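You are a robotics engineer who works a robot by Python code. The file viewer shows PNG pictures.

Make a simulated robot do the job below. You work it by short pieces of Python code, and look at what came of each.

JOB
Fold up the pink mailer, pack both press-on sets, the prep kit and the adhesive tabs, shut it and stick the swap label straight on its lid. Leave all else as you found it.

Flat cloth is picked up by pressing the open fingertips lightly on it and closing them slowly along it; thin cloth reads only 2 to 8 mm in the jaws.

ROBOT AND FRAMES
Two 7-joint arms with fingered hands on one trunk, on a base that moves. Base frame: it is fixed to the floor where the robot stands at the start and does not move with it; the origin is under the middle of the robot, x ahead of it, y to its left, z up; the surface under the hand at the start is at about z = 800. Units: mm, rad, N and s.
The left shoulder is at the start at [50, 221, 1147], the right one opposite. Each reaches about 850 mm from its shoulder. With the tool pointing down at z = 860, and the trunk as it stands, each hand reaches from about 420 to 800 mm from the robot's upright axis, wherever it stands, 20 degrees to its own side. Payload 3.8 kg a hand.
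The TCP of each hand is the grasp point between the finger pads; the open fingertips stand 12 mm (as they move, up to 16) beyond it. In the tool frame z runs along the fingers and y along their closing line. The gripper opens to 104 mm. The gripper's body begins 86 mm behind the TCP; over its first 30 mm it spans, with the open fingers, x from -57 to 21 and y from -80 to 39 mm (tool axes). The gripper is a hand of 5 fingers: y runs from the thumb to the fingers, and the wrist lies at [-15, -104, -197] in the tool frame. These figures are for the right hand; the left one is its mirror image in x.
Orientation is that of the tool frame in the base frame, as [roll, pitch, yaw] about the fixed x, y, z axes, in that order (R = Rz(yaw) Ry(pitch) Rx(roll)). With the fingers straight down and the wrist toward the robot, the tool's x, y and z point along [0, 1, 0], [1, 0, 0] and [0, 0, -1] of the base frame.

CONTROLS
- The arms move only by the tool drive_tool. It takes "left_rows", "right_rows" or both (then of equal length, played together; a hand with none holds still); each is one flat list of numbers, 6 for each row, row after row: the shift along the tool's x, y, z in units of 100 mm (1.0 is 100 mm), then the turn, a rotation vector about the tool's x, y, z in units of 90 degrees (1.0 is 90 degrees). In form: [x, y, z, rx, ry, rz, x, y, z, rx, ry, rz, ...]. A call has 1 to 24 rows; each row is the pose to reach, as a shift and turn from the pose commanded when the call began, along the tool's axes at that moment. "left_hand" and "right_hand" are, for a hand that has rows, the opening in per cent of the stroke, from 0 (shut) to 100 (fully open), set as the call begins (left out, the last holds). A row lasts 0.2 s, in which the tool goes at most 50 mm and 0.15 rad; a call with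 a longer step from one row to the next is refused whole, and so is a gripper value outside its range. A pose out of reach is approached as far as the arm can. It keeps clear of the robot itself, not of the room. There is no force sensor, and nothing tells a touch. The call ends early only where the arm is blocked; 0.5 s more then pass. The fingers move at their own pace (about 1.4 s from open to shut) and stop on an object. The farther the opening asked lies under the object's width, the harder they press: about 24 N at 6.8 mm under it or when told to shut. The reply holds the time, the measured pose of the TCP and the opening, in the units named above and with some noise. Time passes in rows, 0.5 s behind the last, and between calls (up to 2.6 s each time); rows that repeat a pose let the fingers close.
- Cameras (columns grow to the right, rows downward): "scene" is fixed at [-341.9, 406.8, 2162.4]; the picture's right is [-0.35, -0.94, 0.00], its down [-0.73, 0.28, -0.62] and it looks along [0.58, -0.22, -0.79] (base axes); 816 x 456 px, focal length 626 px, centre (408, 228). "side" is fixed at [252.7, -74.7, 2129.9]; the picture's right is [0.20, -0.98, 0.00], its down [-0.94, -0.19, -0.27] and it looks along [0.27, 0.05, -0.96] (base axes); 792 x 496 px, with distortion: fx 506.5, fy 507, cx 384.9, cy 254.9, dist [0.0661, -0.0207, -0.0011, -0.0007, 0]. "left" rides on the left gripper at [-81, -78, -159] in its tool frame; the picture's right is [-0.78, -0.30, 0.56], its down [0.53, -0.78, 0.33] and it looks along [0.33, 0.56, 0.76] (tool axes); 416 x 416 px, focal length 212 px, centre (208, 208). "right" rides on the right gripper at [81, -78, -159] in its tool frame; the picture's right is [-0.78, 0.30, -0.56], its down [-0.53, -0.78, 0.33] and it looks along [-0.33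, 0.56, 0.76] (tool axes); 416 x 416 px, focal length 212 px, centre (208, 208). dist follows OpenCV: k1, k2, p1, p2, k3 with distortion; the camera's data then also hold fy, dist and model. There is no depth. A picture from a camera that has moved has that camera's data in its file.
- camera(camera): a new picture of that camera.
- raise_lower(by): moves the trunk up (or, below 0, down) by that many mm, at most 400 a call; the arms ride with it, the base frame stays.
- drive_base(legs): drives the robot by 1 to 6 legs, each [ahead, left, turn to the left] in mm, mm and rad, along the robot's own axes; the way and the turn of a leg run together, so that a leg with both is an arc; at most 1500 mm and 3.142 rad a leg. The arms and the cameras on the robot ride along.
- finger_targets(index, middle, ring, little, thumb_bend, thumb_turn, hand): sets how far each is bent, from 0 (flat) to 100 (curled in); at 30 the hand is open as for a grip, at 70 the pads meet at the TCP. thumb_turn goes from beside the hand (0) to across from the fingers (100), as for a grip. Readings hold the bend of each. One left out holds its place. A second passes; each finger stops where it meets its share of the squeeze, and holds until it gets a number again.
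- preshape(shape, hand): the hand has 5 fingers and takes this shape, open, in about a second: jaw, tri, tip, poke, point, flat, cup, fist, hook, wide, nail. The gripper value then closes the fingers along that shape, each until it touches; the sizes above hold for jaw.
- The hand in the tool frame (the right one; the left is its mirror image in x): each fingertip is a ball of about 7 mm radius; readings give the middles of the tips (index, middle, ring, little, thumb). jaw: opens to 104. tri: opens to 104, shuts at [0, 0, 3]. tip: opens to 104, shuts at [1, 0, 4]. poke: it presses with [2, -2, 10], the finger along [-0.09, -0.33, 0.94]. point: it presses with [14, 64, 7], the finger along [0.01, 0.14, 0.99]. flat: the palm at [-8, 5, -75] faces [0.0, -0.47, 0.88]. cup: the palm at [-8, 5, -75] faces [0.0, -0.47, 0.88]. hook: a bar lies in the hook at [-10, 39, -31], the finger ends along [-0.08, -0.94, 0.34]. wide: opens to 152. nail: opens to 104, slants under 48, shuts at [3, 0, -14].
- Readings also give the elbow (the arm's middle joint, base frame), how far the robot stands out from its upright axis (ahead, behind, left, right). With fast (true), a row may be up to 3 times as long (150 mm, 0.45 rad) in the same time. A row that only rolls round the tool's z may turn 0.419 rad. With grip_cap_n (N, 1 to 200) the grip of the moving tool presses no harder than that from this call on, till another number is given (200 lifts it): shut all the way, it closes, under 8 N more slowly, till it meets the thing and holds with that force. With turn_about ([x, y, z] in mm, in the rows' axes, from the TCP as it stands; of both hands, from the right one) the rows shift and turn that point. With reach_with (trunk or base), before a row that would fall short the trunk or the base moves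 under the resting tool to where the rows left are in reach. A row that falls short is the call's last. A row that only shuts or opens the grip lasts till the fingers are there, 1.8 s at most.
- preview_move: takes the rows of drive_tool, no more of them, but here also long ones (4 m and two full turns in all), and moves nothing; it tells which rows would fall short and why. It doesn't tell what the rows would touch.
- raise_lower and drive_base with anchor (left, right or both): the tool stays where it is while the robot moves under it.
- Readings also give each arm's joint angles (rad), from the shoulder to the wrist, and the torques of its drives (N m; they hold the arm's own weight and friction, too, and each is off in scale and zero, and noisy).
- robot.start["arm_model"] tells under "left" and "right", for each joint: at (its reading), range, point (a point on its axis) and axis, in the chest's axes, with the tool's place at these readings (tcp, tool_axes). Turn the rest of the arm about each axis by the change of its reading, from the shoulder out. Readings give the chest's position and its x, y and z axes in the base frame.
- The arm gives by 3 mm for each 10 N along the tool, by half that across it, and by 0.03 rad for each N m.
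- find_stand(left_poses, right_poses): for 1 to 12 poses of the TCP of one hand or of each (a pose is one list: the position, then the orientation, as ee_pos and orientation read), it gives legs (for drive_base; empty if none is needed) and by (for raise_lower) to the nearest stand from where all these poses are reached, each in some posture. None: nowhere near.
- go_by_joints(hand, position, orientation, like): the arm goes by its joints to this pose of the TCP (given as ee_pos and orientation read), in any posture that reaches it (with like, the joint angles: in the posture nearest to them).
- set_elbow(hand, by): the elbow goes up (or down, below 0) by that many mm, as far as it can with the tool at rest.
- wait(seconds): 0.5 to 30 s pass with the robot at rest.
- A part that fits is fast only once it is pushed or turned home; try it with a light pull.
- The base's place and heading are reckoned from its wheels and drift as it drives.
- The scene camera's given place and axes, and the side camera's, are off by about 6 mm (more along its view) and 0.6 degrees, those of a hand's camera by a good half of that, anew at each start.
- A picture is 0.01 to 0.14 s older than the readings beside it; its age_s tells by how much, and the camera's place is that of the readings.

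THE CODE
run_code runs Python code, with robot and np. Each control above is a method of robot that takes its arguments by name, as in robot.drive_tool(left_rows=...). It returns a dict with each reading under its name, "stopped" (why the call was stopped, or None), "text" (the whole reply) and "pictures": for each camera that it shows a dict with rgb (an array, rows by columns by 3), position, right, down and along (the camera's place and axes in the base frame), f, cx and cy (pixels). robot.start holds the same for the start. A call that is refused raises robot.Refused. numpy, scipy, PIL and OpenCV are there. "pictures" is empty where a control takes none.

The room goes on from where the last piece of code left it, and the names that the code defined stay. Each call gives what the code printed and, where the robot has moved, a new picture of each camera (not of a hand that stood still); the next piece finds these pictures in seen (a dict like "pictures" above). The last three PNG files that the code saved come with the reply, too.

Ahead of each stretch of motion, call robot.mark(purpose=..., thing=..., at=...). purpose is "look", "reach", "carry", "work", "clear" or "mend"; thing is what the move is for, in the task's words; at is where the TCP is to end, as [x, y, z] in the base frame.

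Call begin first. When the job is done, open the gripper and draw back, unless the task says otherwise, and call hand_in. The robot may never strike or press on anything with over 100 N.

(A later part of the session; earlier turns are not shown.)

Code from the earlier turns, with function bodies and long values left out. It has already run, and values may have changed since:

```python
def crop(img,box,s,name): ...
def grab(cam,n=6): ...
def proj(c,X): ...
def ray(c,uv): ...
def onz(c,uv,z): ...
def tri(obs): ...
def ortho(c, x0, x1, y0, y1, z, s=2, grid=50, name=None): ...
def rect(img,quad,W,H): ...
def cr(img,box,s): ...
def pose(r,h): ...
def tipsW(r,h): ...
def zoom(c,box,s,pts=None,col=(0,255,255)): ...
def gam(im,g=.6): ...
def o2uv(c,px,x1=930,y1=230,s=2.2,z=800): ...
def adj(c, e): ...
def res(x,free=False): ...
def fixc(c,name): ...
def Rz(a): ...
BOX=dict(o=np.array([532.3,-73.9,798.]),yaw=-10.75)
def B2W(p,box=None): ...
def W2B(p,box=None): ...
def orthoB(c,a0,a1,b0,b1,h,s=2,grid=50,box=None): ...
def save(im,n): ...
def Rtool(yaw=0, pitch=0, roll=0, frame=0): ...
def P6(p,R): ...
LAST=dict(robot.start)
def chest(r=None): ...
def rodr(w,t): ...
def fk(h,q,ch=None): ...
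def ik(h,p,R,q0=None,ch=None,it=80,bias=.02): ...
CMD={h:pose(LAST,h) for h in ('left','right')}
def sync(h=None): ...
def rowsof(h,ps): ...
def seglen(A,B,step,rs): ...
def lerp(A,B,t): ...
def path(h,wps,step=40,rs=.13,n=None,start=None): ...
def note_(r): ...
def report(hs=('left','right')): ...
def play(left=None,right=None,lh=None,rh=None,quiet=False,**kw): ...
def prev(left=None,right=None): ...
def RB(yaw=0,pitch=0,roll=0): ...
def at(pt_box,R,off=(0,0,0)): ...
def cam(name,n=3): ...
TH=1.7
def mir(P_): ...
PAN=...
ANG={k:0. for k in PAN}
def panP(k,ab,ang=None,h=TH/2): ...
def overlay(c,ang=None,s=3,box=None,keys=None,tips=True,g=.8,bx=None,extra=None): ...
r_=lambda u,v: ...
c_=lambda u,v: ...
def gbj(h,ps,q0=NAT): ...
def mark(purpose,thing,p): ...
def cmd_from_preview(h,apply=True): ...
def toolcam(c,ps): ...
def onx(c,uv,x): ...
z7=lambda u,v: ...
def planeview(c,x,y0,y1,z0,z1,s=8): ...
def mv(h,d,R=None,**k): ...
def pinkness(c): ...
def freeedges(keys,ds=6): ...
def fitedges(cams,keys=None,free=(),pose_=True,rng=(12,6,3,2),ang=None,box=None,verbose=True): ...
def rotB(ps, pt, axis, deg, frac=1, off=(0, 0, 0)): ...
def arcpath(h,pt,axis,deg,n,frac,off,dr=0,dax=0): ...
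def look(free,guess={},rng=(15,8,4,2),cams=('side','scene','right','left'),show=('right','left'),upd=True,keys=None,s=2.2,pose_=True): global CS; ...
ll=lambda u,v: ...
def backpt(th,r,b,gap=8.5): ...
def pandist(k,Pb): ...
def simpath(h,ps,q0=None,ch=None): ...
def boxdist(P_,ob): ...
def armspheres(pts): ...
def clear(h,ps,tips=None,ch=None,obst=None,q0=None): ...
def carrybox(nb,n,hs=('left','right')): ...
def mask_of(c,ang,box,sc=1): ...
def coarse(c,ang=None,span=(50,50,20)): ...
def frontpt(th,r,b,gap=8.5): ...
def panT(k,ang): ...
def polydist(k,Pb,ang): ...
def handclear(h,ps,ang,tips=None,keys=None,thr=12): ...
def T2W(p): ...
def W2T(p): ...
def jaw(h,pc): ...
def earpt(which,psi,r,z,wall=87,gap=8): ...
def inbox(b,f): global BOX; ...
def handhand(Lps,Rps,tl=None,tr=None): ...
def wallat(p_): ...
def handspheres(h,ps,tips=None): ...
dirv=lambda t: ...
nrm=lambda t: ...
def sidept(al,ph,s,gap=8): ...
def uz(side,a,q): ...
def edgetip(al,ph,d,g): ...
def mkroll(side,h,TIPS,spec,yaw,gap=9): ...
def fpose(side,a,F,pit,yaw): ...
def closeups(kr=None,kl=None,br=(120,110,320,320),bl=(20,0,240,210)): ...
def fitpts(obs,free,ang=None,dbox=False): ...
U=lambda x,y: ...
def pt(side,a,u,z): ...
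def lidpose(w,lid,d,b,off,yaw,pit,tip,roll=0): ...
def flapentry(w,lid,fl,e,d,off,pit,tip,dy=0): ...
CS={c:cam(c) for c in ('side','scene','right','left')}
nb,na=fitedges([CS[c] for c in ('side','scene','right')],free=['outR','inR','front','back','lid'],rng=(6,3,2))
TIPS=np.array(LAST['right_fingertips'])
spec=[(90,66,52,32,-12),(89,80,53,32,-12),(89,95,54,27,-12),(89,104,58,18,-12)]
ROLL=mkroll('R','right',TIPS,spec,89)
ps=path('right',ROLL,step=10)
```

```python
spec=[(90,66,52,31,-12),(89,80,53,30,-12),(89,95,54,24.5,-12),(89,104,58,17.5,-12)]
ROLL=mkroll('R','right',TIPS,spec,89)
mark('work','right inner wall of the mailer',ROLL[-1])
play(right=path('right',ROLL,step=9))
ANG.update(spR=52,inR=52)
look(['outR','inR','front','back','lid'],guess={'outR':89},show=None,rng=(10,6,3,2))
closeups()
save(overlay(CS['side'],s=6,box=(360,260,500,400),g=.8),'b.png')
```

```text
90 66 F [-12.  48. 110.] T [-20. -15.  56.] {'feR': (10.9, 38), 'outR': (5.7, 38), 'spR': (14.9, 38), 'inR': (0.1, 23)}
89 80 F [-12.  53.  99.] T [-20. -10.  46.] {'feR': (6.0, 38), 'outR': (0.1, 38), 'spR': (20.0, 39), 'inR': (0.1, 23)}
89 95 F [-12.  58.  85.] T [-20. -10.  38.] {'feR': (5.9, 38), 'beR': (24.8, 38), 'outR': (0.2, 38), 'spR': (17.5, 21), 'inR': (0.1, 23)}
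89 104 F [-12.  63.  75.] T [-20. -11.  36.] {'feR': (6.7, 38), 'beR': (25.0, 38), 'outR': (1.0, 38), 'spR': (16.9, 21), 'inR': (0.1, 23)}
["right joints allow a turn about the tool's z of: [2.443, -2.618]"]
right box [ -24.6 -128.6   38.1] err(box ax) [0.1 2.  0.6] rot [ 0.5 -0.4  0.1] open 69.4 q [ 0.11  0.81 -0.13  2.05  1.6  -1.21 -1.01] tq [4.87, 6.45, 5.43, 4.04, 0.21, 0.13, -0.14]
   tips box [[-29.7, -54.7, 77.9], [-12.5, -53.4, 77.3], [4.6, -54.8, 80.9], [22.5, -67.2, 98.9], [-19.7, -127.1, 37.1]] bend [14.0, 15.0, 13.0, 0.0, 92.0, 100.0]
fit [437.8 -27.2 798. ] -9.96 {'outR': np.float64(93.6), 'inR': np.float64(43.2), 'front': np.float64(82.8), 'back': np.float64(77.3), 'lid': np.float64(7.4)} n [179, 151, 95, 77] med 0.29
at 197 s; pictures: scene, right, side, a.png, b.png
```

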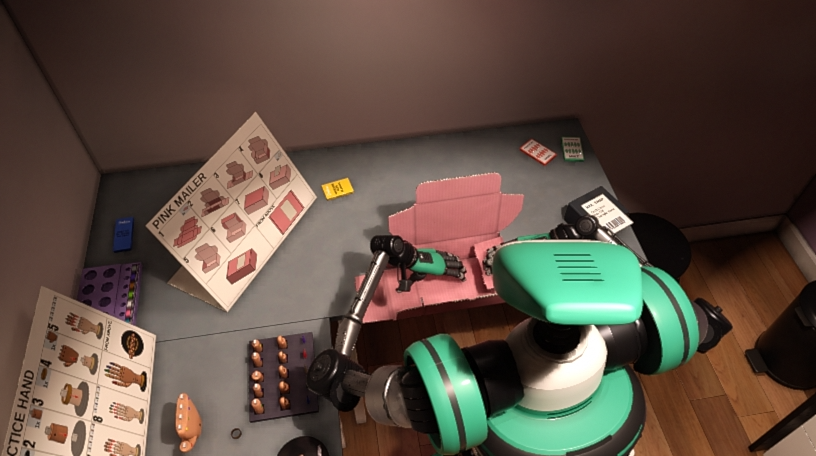

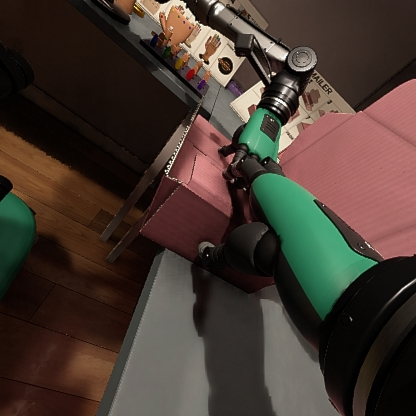

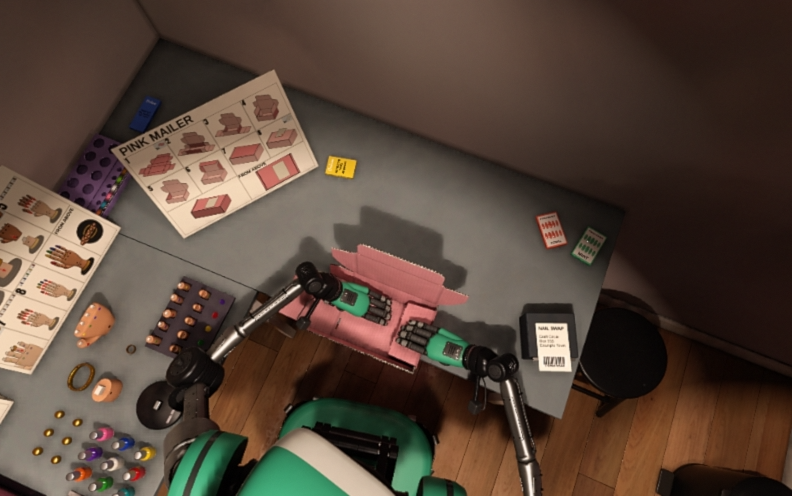

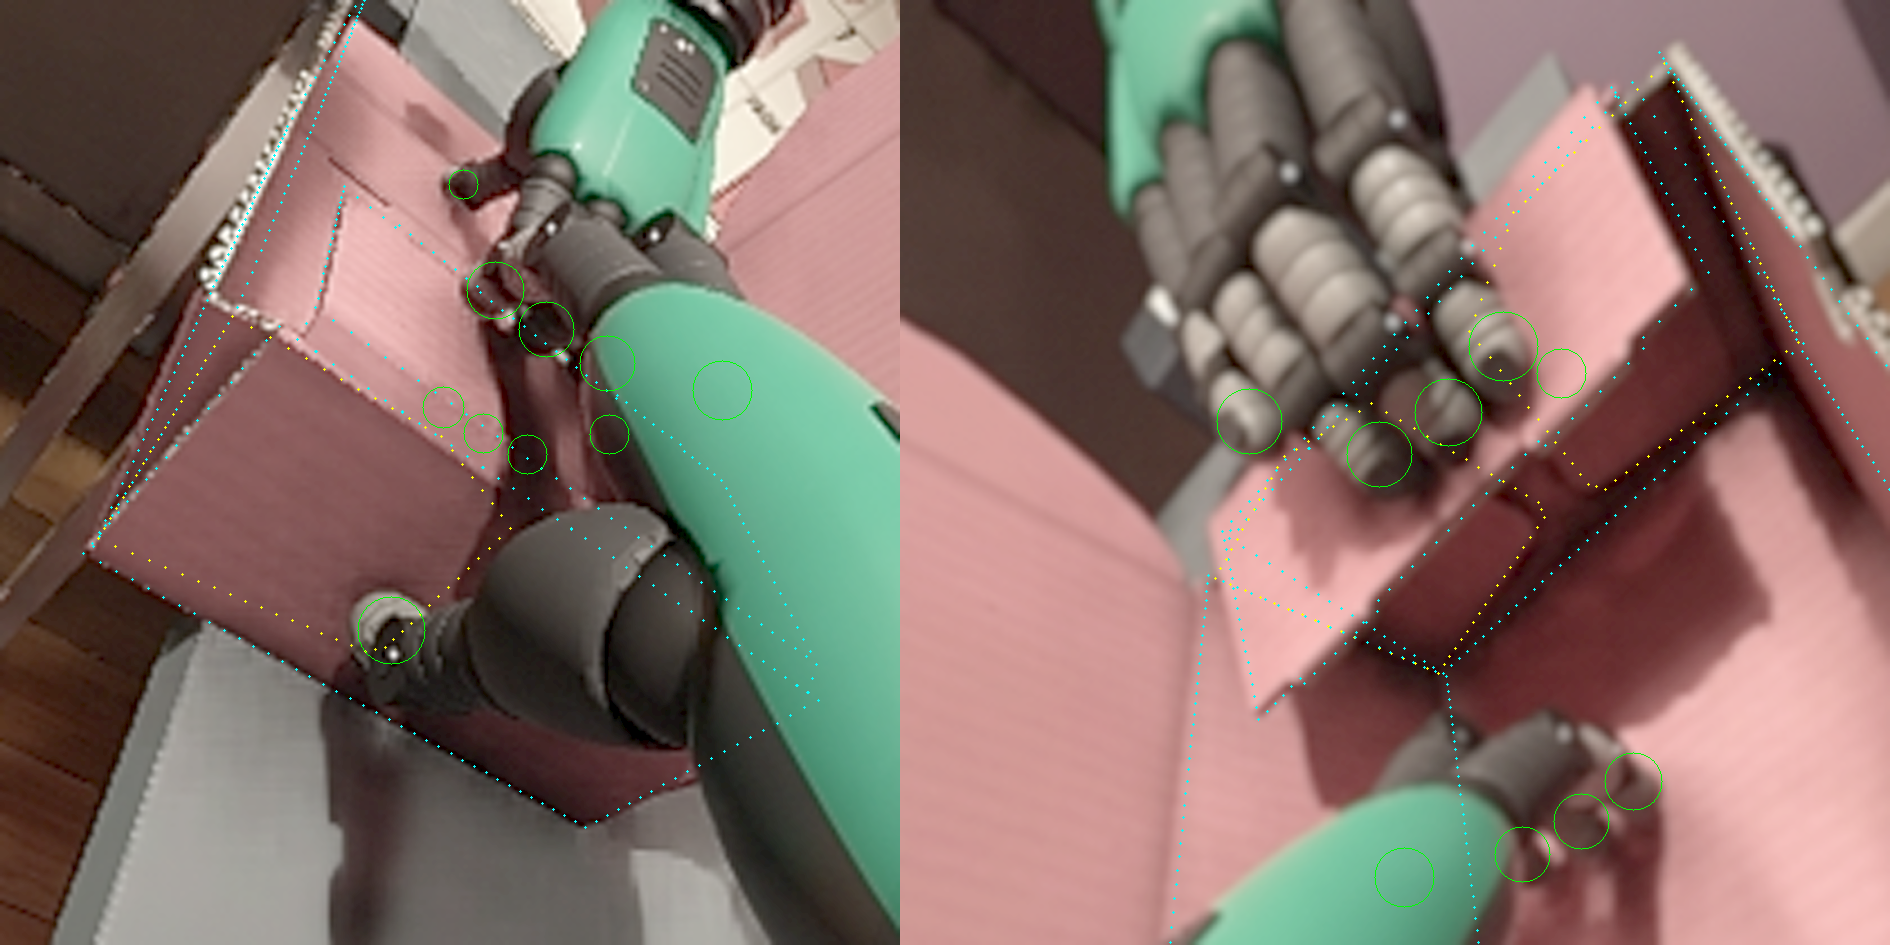

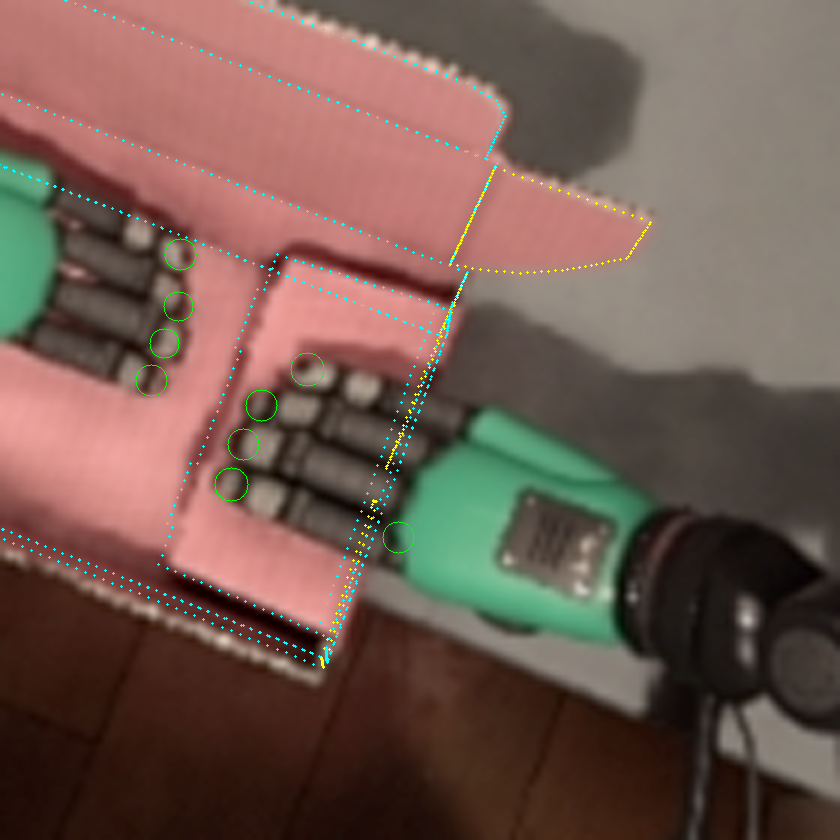

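```python
r=note_(robot.finger_targets(index=45,middle=45,ring=45,hand='right'))
report(['right']); print(LAST['right_fingertips'])
ANG.update(spR=65,inR=85)
look(['outR','inR','front','back','lid'],guess={'outR':90},show=None,rng=(10,6,3,2))
closeups()
save(overlay(CS['side'],s=6,box=(360,260,500,400),g=.8),'b.png')
```

```text
right box [ -24.  -127.2   39. ] err(box ax) [-0.   3.5  1.5] rot [ 0.4 -0.8  0.4] open 66.1 q [ 0.12  0.81 -0.13  2.06  1.6  -1.21 -1.01] tq [4.61, 7.94, 5.53, 2.27, -0.32, -0.46, 0.03]
   tips box [[-32.5, -56.1, 72.3], [-12.4, -54.5, 70.7], [5.8, -65.1, 68.1], [22.4, -65.6, 100.0], [-16.3, -127.4, 37.5]] bend [18.0, 18.0, 24.0, 0.0, 90.0, 100.0]
[[8.8, 77.9, -9.8], [-11.3, 79.1, -7.5], [-29.5, 68.2, -8.0], [-46.5, 77.8, -38.3], [-7.7, -0.6, 1.5]]
fit [439.  -27.9 798. ] -9.93 {'outR': np.float64(98.2), 'inR': np.float64(90.3), 'front': np.float64(81.6), 'back': np.float64(79.2), 'lid': np.float64(5.2)} n [171, 153, 86, 67] med 0.29
at 198 s; pictures: scene, right, side, a.png, b.png
```

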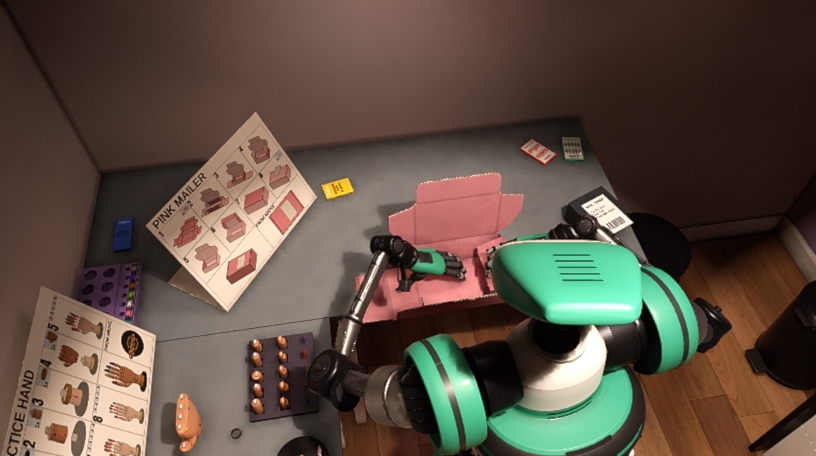

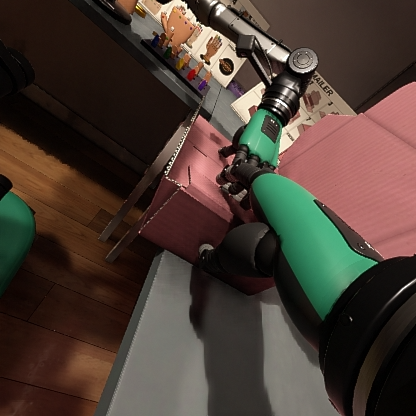

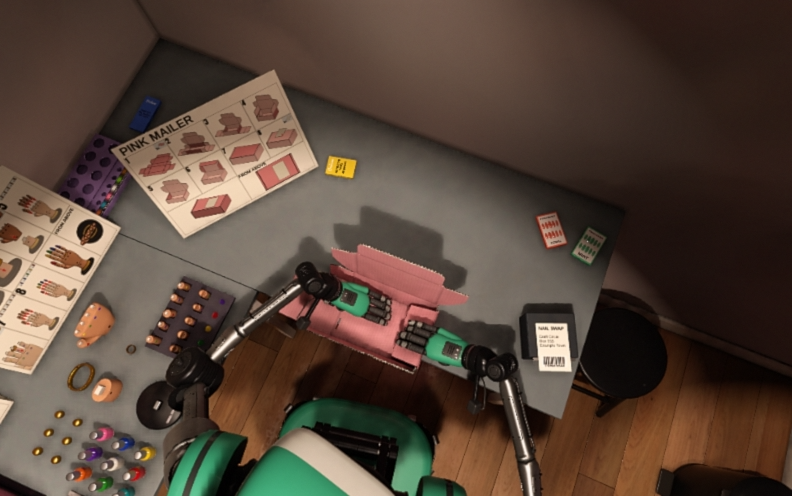

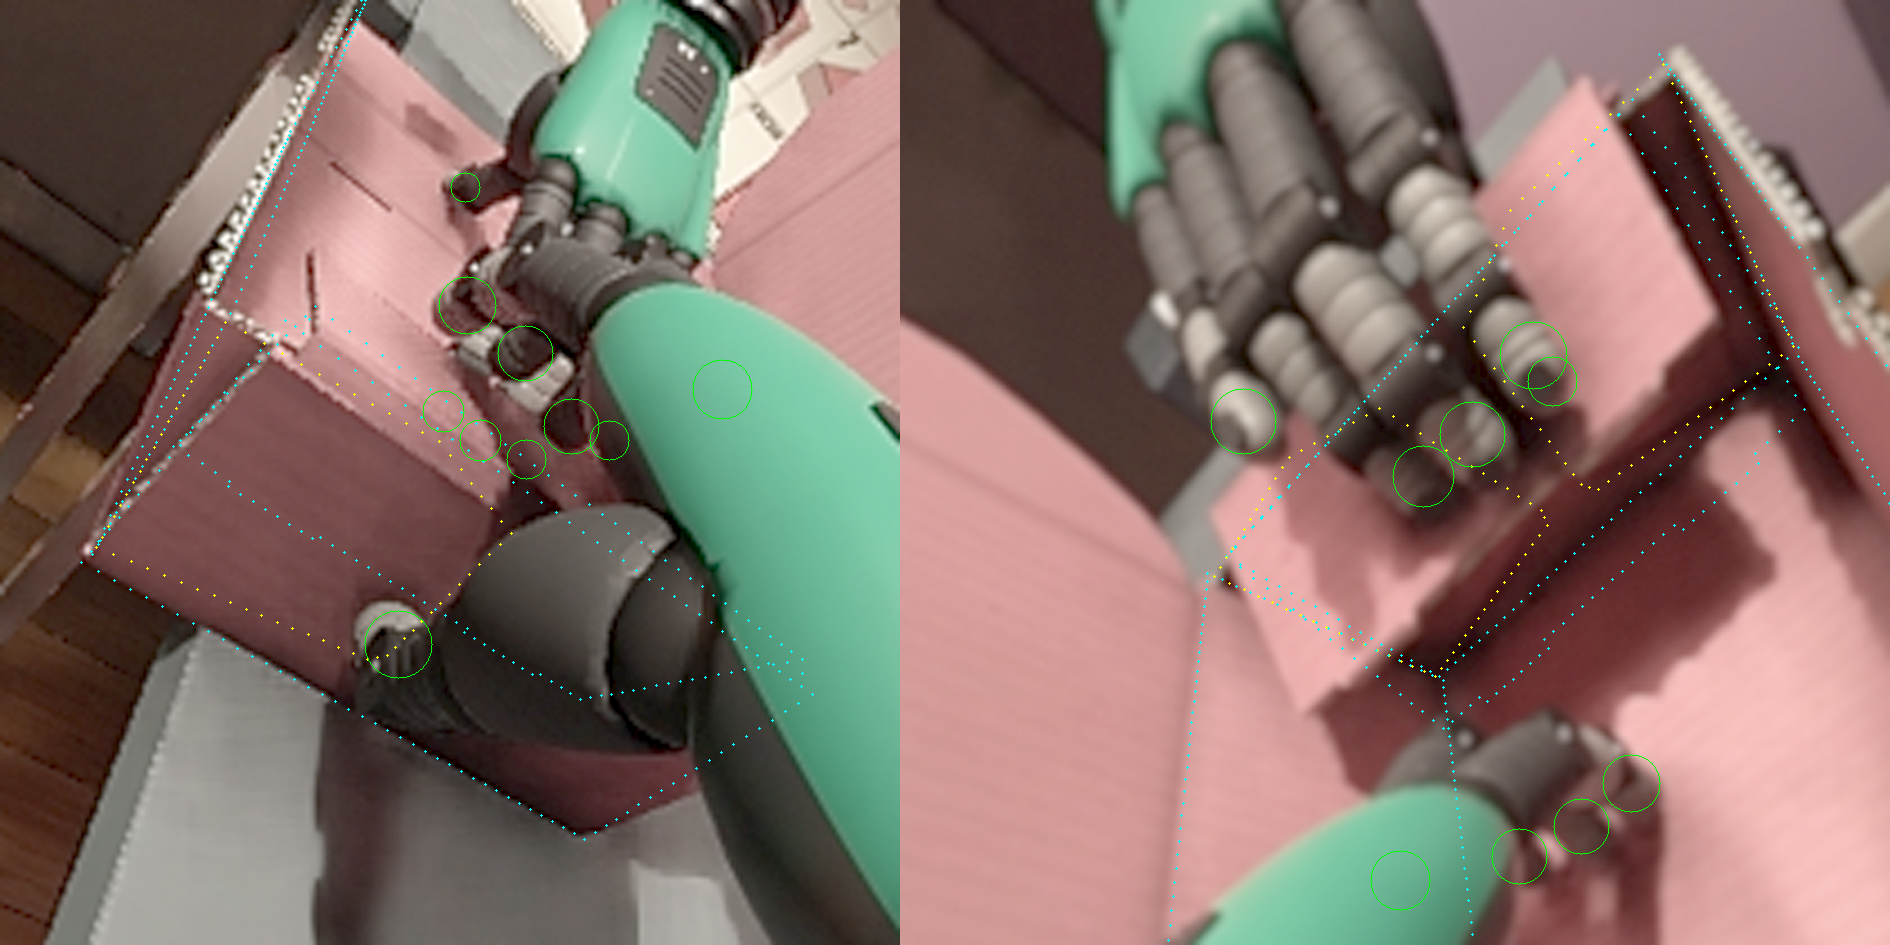

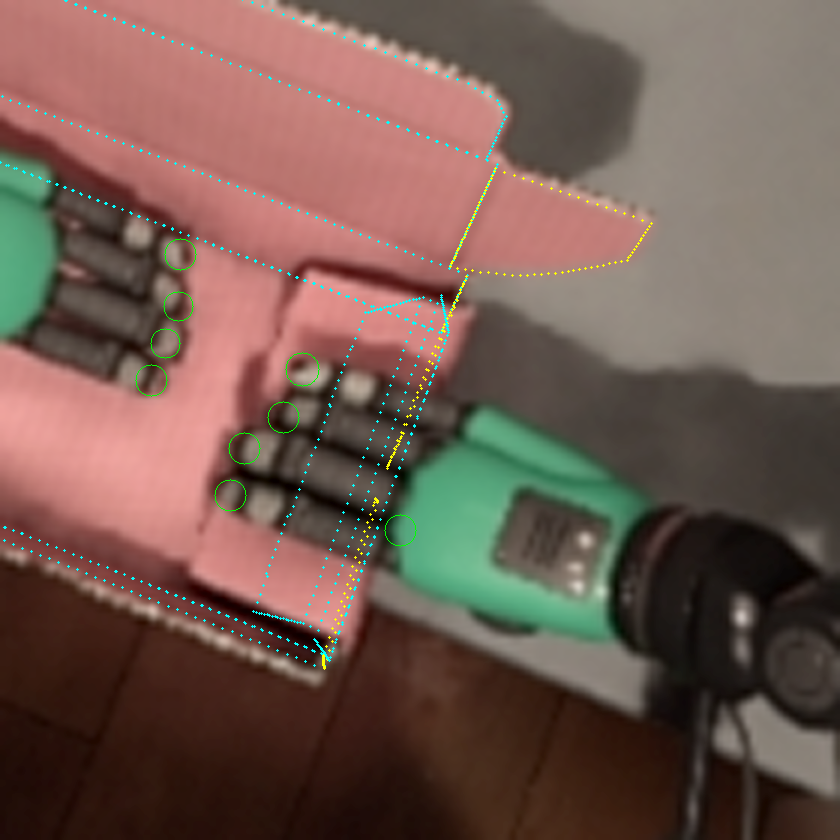

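```python
ANG.update(outR=88,spR=55,inR=62,front=81,back=78,lid=7)
look(['outR','spR','inR','front','back','lid'],show=None,rng=(8,5,3,2),cams=('side','scene','right','left'))
closeups()
r=note_(robot.wait(seconds=0.5)); report(['right']); print(LAST['right_fingertips'])
```

```text
fit [439.5 -28.4 798. ] -9.87 {'outR': np.float64(87.6), 'spR': np.float64(73.0), 'inR': np.float64(38.9), 'front': np.float64(81.2), 'back': np.float64(79.6), 'lid': np.float64(4.8)} n [177, 158, 91, 91] med 0.31
right box [ -26.1 -126.    38.9] err(box ax) [-0.1  3.9  1.4] rot [ 0.4 -0.8  0.2] open 69.2 q [ 0.11  0.81 -0.14  2.06  1.6  -1.21 -1.01] tq [3.99, 7.58, 6.11, 2.45, -0.65, -0.31, 0.07]
   tips box [[-34.2, -54.8, 72.2], [-14.0, -53.2, 70.6], [4.1, -64.0, 68.0], [20.7, -64.5, 99.9], [-26.9, -130.2, 34.6]] bend [18.0, 18.0, 24.0, 0.0, 87.0, 100.0]
[[8.8, 77.9, -9.8], [-11.3, 79.1, -7.5], [-29.5, 68.2, -8.0], [-46.5, 77.8, -38.3], [0.8, -5.4, 2.8]]
at 199 s; pictures: scene, right, side, a.png
```

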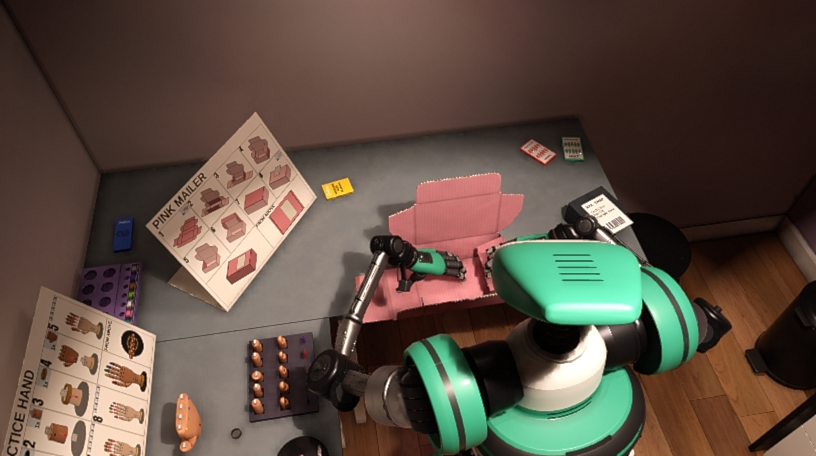

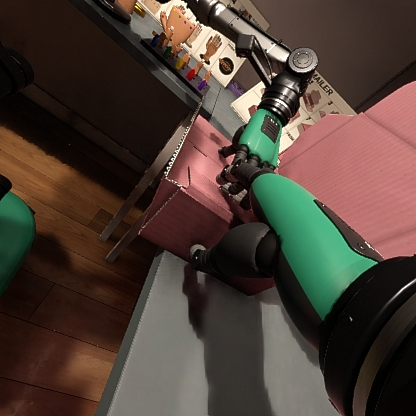

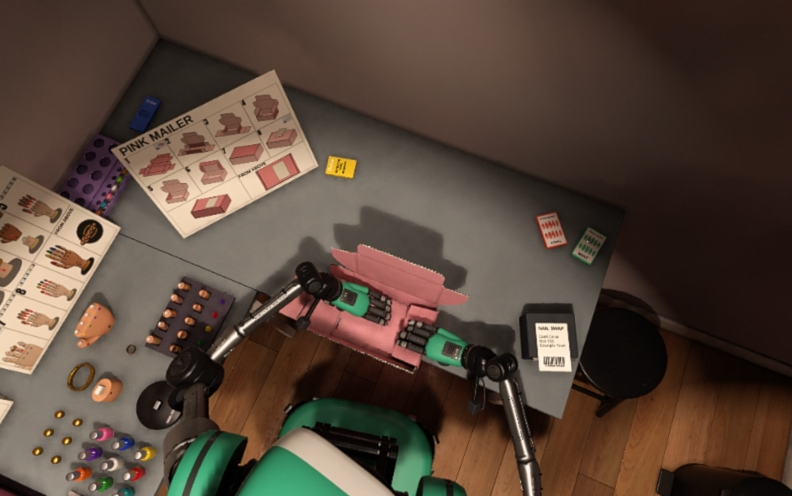

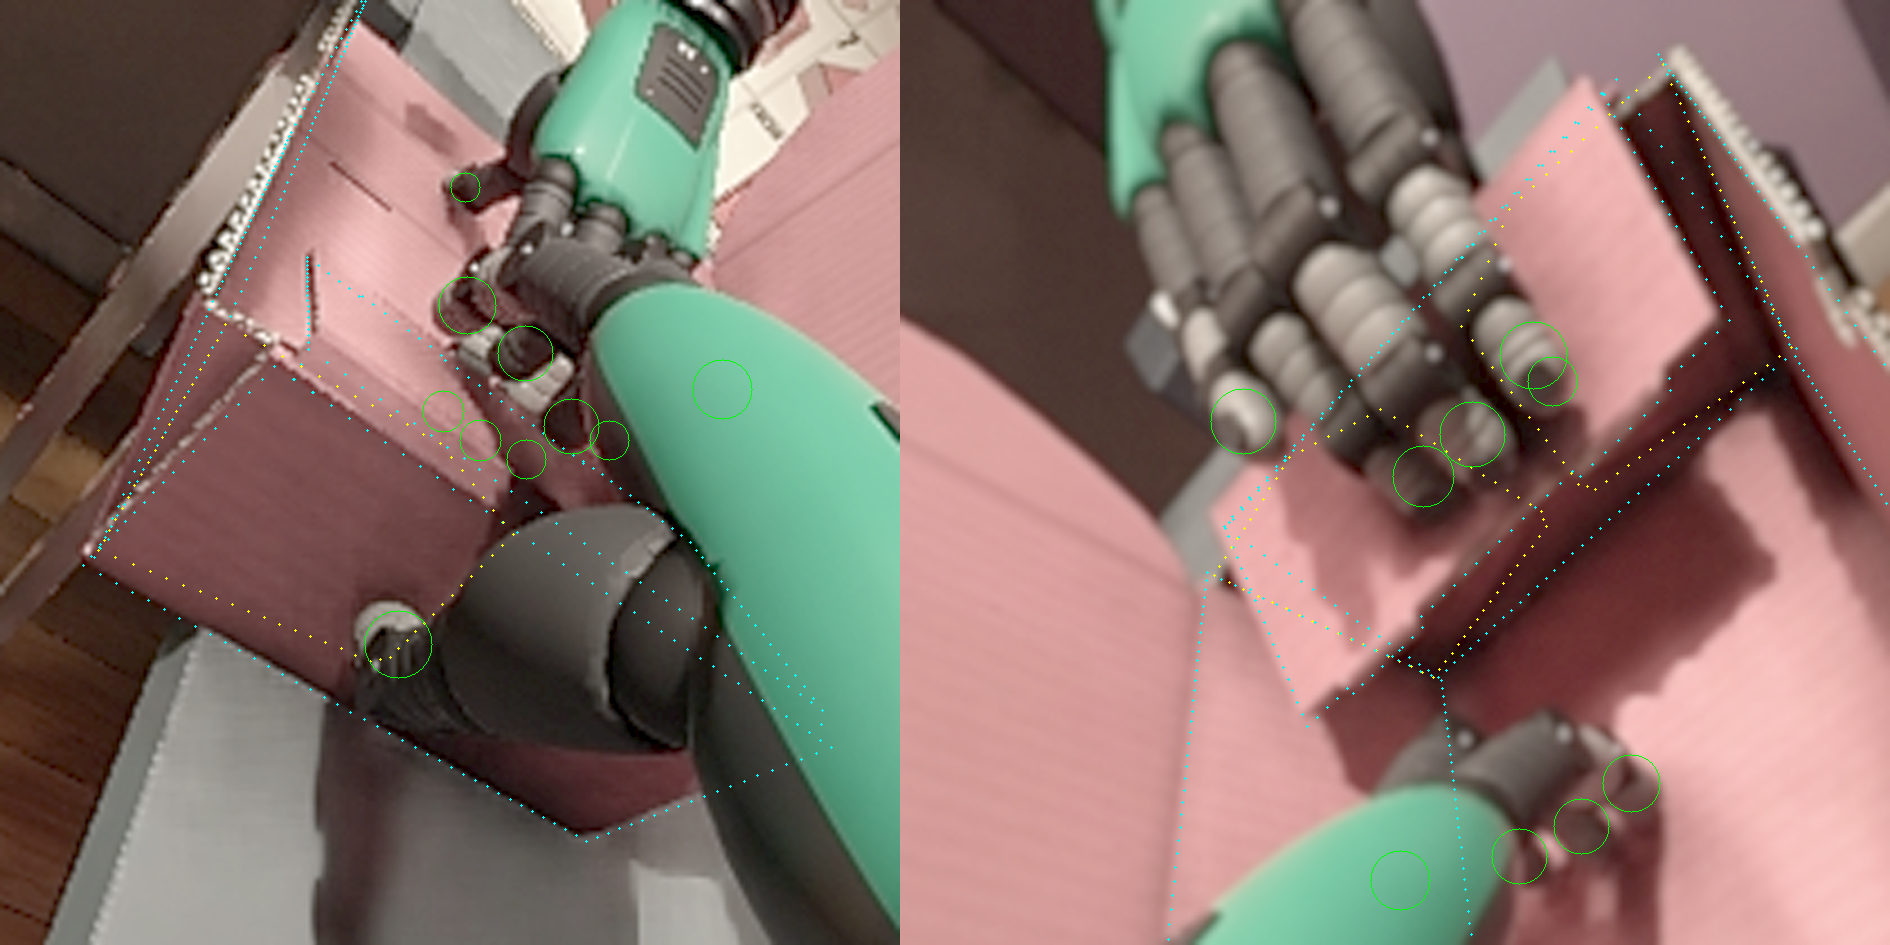

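```python
def avgcam(n,k=6):
    cs=[cam(n) for _ in range(k)]; c=dict(cs[0]); c['rgb']=np.mean([x['rgb'].astype(float) for x in cs],0).round().astype(np.uint8); return c
CS={c:avgcam(c) for c in ('side','scene','right','left')}
save(np.hstack([overlay(CS['right'],s=12,box=(145,150,215,220),g=.5,keys=[],tips=False),overlay(CS['left'],s=12,box=(155,0,225,70),g=.5,keys=[],tips=False)]),'a.png')
save(np.hstack([overlay(CS['left'],s=10,box=(55,95,135,175),g=.5,keys=[],tips=False),overlay(CS['side'],s=10,box=(385,300,465,380),g=.6,keys=[],tips=False)]),'b.png')
```

```text
at 199 s; pictures: a.png, b.png
```

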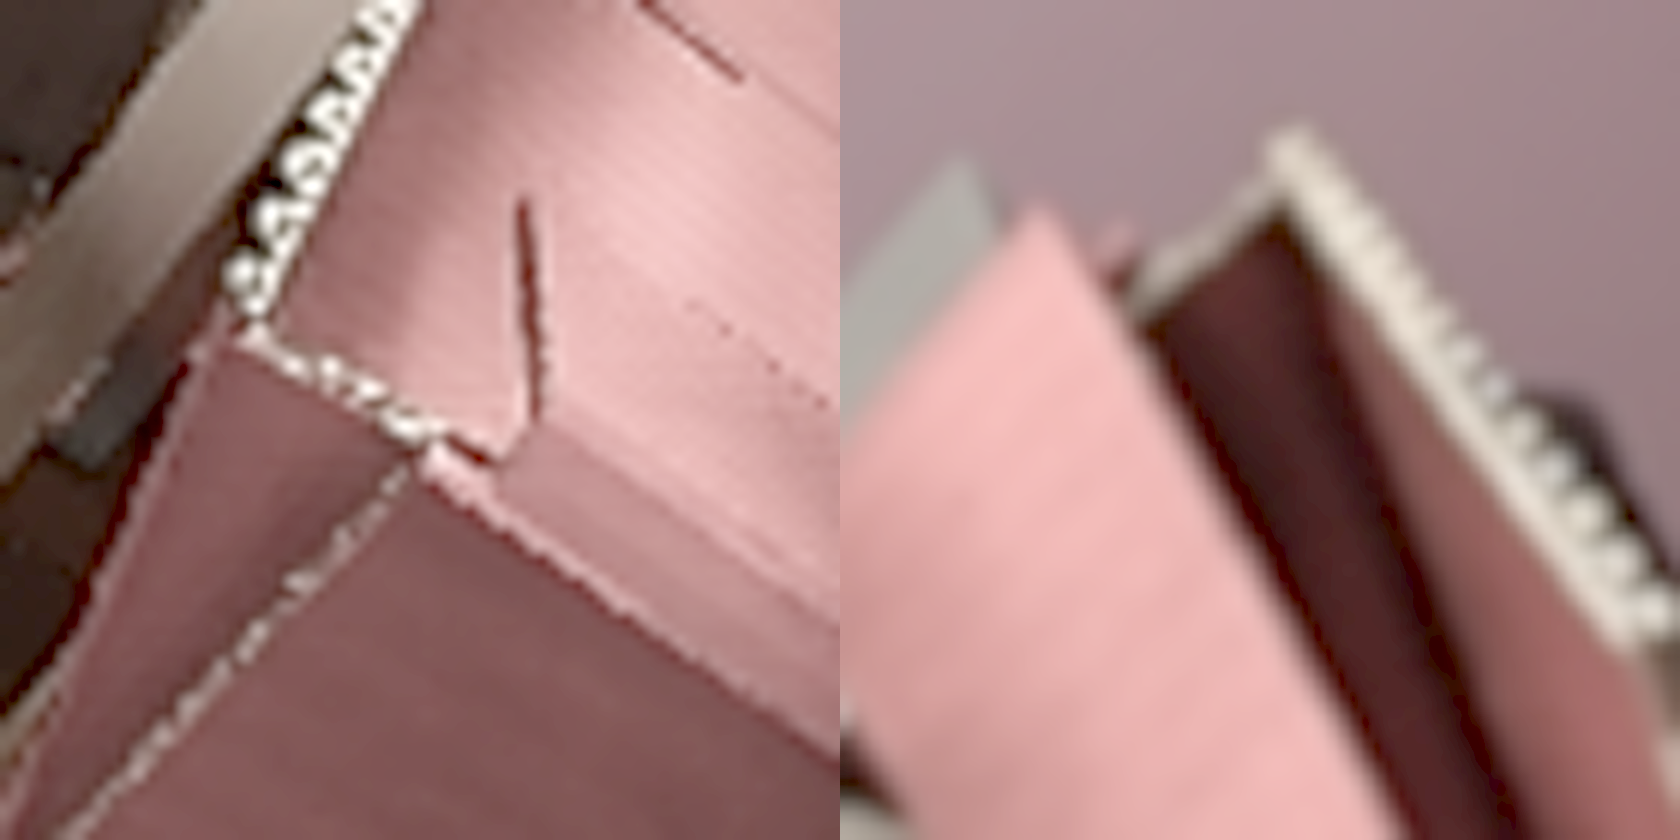

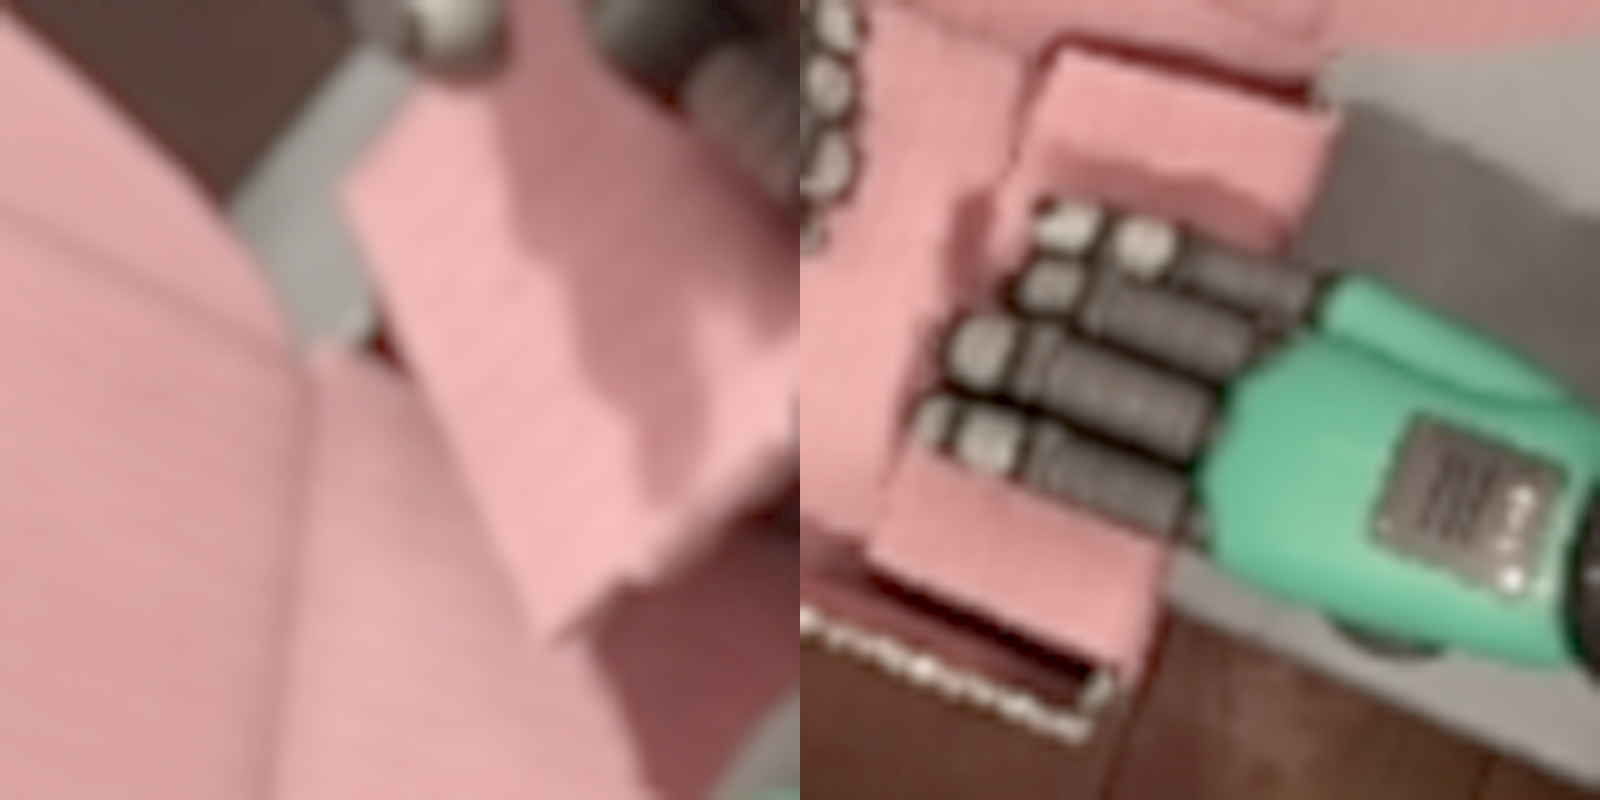

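```python
import linecache
ks=[k for k in linecache.cache if not k.startswith('/')]
print(len(ks),ks[:3],ks[-3:])
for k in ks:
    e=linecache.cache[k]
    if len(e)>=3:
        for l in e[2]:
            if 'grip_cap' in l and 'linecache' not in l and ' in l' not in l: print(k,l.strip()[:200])
print(LAST['text'])
```

```text
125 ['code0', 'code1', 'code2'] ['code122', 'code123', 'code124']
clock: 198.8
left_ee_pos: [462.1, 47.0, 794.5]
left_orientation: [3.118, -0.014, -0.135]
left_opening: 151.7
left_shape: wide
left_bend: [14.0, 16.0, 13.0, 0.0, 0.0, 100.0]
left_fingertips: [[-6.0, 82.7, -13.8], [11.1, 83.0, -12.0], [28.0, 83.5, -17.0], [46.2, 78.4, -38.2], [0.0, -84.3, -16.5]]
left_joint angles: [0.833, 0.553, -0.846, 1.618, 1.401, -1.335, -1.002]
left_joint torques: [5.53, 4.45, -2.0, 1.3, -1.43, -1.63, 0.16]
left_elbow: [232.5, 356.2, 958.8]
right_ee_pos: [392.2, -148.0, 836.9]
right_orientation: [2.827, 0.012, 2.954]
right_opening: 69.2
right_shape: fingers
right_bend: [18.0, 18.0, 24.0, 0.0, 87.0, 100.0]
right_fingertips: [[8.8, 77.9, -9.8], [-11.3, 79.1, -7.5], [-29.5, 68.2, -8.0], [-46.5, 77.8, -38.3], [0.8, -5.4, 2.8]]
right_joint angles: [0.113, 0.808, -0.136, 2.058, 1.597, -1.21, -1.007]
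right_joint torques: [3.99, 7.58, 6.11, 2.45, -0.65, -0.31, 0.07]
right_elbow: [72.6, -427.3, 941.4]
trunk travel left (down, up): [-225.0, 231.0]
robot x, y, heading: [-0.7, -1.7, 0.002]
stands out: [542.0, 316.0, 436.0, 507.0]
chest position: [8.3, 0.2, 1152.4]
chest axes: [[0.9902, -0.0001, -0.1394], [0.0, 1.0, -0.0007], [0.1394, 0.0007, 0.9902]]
at 199 s; pictures: none, as the robot has not moved
```

```python
def onplane(c,px,ax,val):
    d=ray(c,px); d=np.ravel(d); o=W2B(c['position']); db=W2B(c['position']+d)-o; t=(val-o[ax])/db[ax]; return o+t*db
c=CS['right']
for nm,px,a_ in (('h1',(186.2,190.8),-71.5),('h2',(190.4,184.2),-71.5),('end',(188.3,166.7),-69),('outtop',(180,187.9),-75.5)):
    X=onplane(c,px,0,a_); print(nm,round(118.5+X[1],1),X[2].round(1))
X=onplane(c,(165.4,176.7),1,-115.5); print('front top',X.round(1))
X=onplane(c,(180,185.5),1,-115.5); print('ear top',X.round(1))
X=onplane(c,(185.5,188.3),1,-115.5); print('ear top',X.round(1))
save(overlay(c,s=8,box=(130,150,240,260),g=.5,keys=['feR','outR','spR','inR','front'],tips=False),'a.png')
print(TH)
```

```text
h1 0.7 73.8
h2 5.0 78.2
end 68.9 53.2
outtop 5.3 69.4
front top [ -90.1 -115.5   72. ]
ear top [ -77.3 -115.5   73. ]
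ear top [ -72.6 -115.5   73.8]
1.7
at 199 s; pictures: a.png
```

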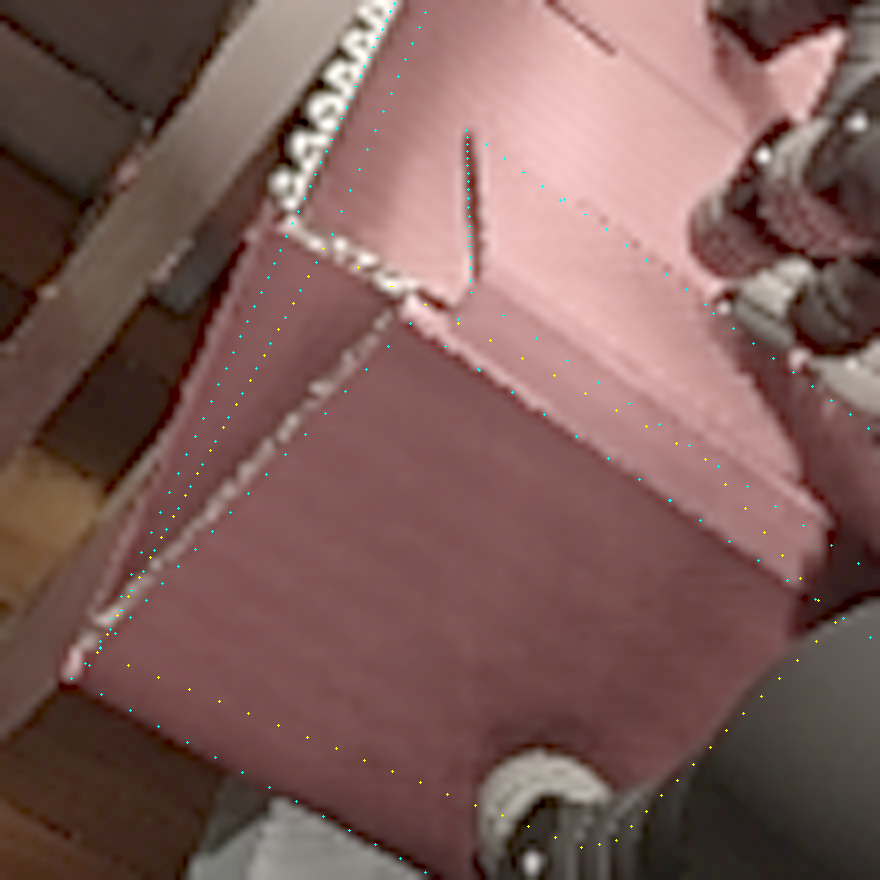

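```python
mark('work','right inner wall of the mailer',mv('right',(0,-2,-6))[-1])
play(right=mv('right',(0,-2.2,-5.6),n=3))
ANG.update(outR=88,spR=58,inR=58,front=79)
def wallstate():
    global CS
    CS={c:cam(c) for c in ('side','scene','right','left')}
    nb,na=fitedges(list(CS.values()),free=['outR','inR','front','back','lid'],rng=(8,5,3,2))
    ph=na['spR']+na['inR']; na['spR']=na['inR']=ph/2; BOX.update(nb); ANG.update(na); print('phi',round(ph,1))
wallstate()
closeups()
```

```text
["right joints allow a turn about the tool's z of: [2.443, -2.618]"]
right box [ -26.3 -129.6   35. ] err(box ax) [-0.4  2.5  3.1] rot [ 0.6 -0.9  0.4] open 62.6 q [ 0.1   0.81 -0.13  2.05  1.61 -1.21 -1.03] tq [3.19, 8.43, 5.57, 0.92, -1.09, -0.57, 0.08]
   tips box [[-34.8, -58.6, 68.7], [-14.7, -57.0, 67.1], [4.1, -65.1, 65.4], [20.0, -68.3, 96.4], [-25.1, -127.7, 33.7]] bend [18.0, 18.0, 23.0, 0.0, 90.0, 100.0]
fit [439.2 -27.7 798. ] -9.88 {'outR': np.float64(90.7), 'inR': np.float64(51.8), 'front': np.float64(81.5), 'back': np.float64(79.5), 'lid': np.float64(5.0)} n [182, 156, 90, 91] med 0.33
phi 109.8
at 200 s; pictures: scene, right, side, a.png
```

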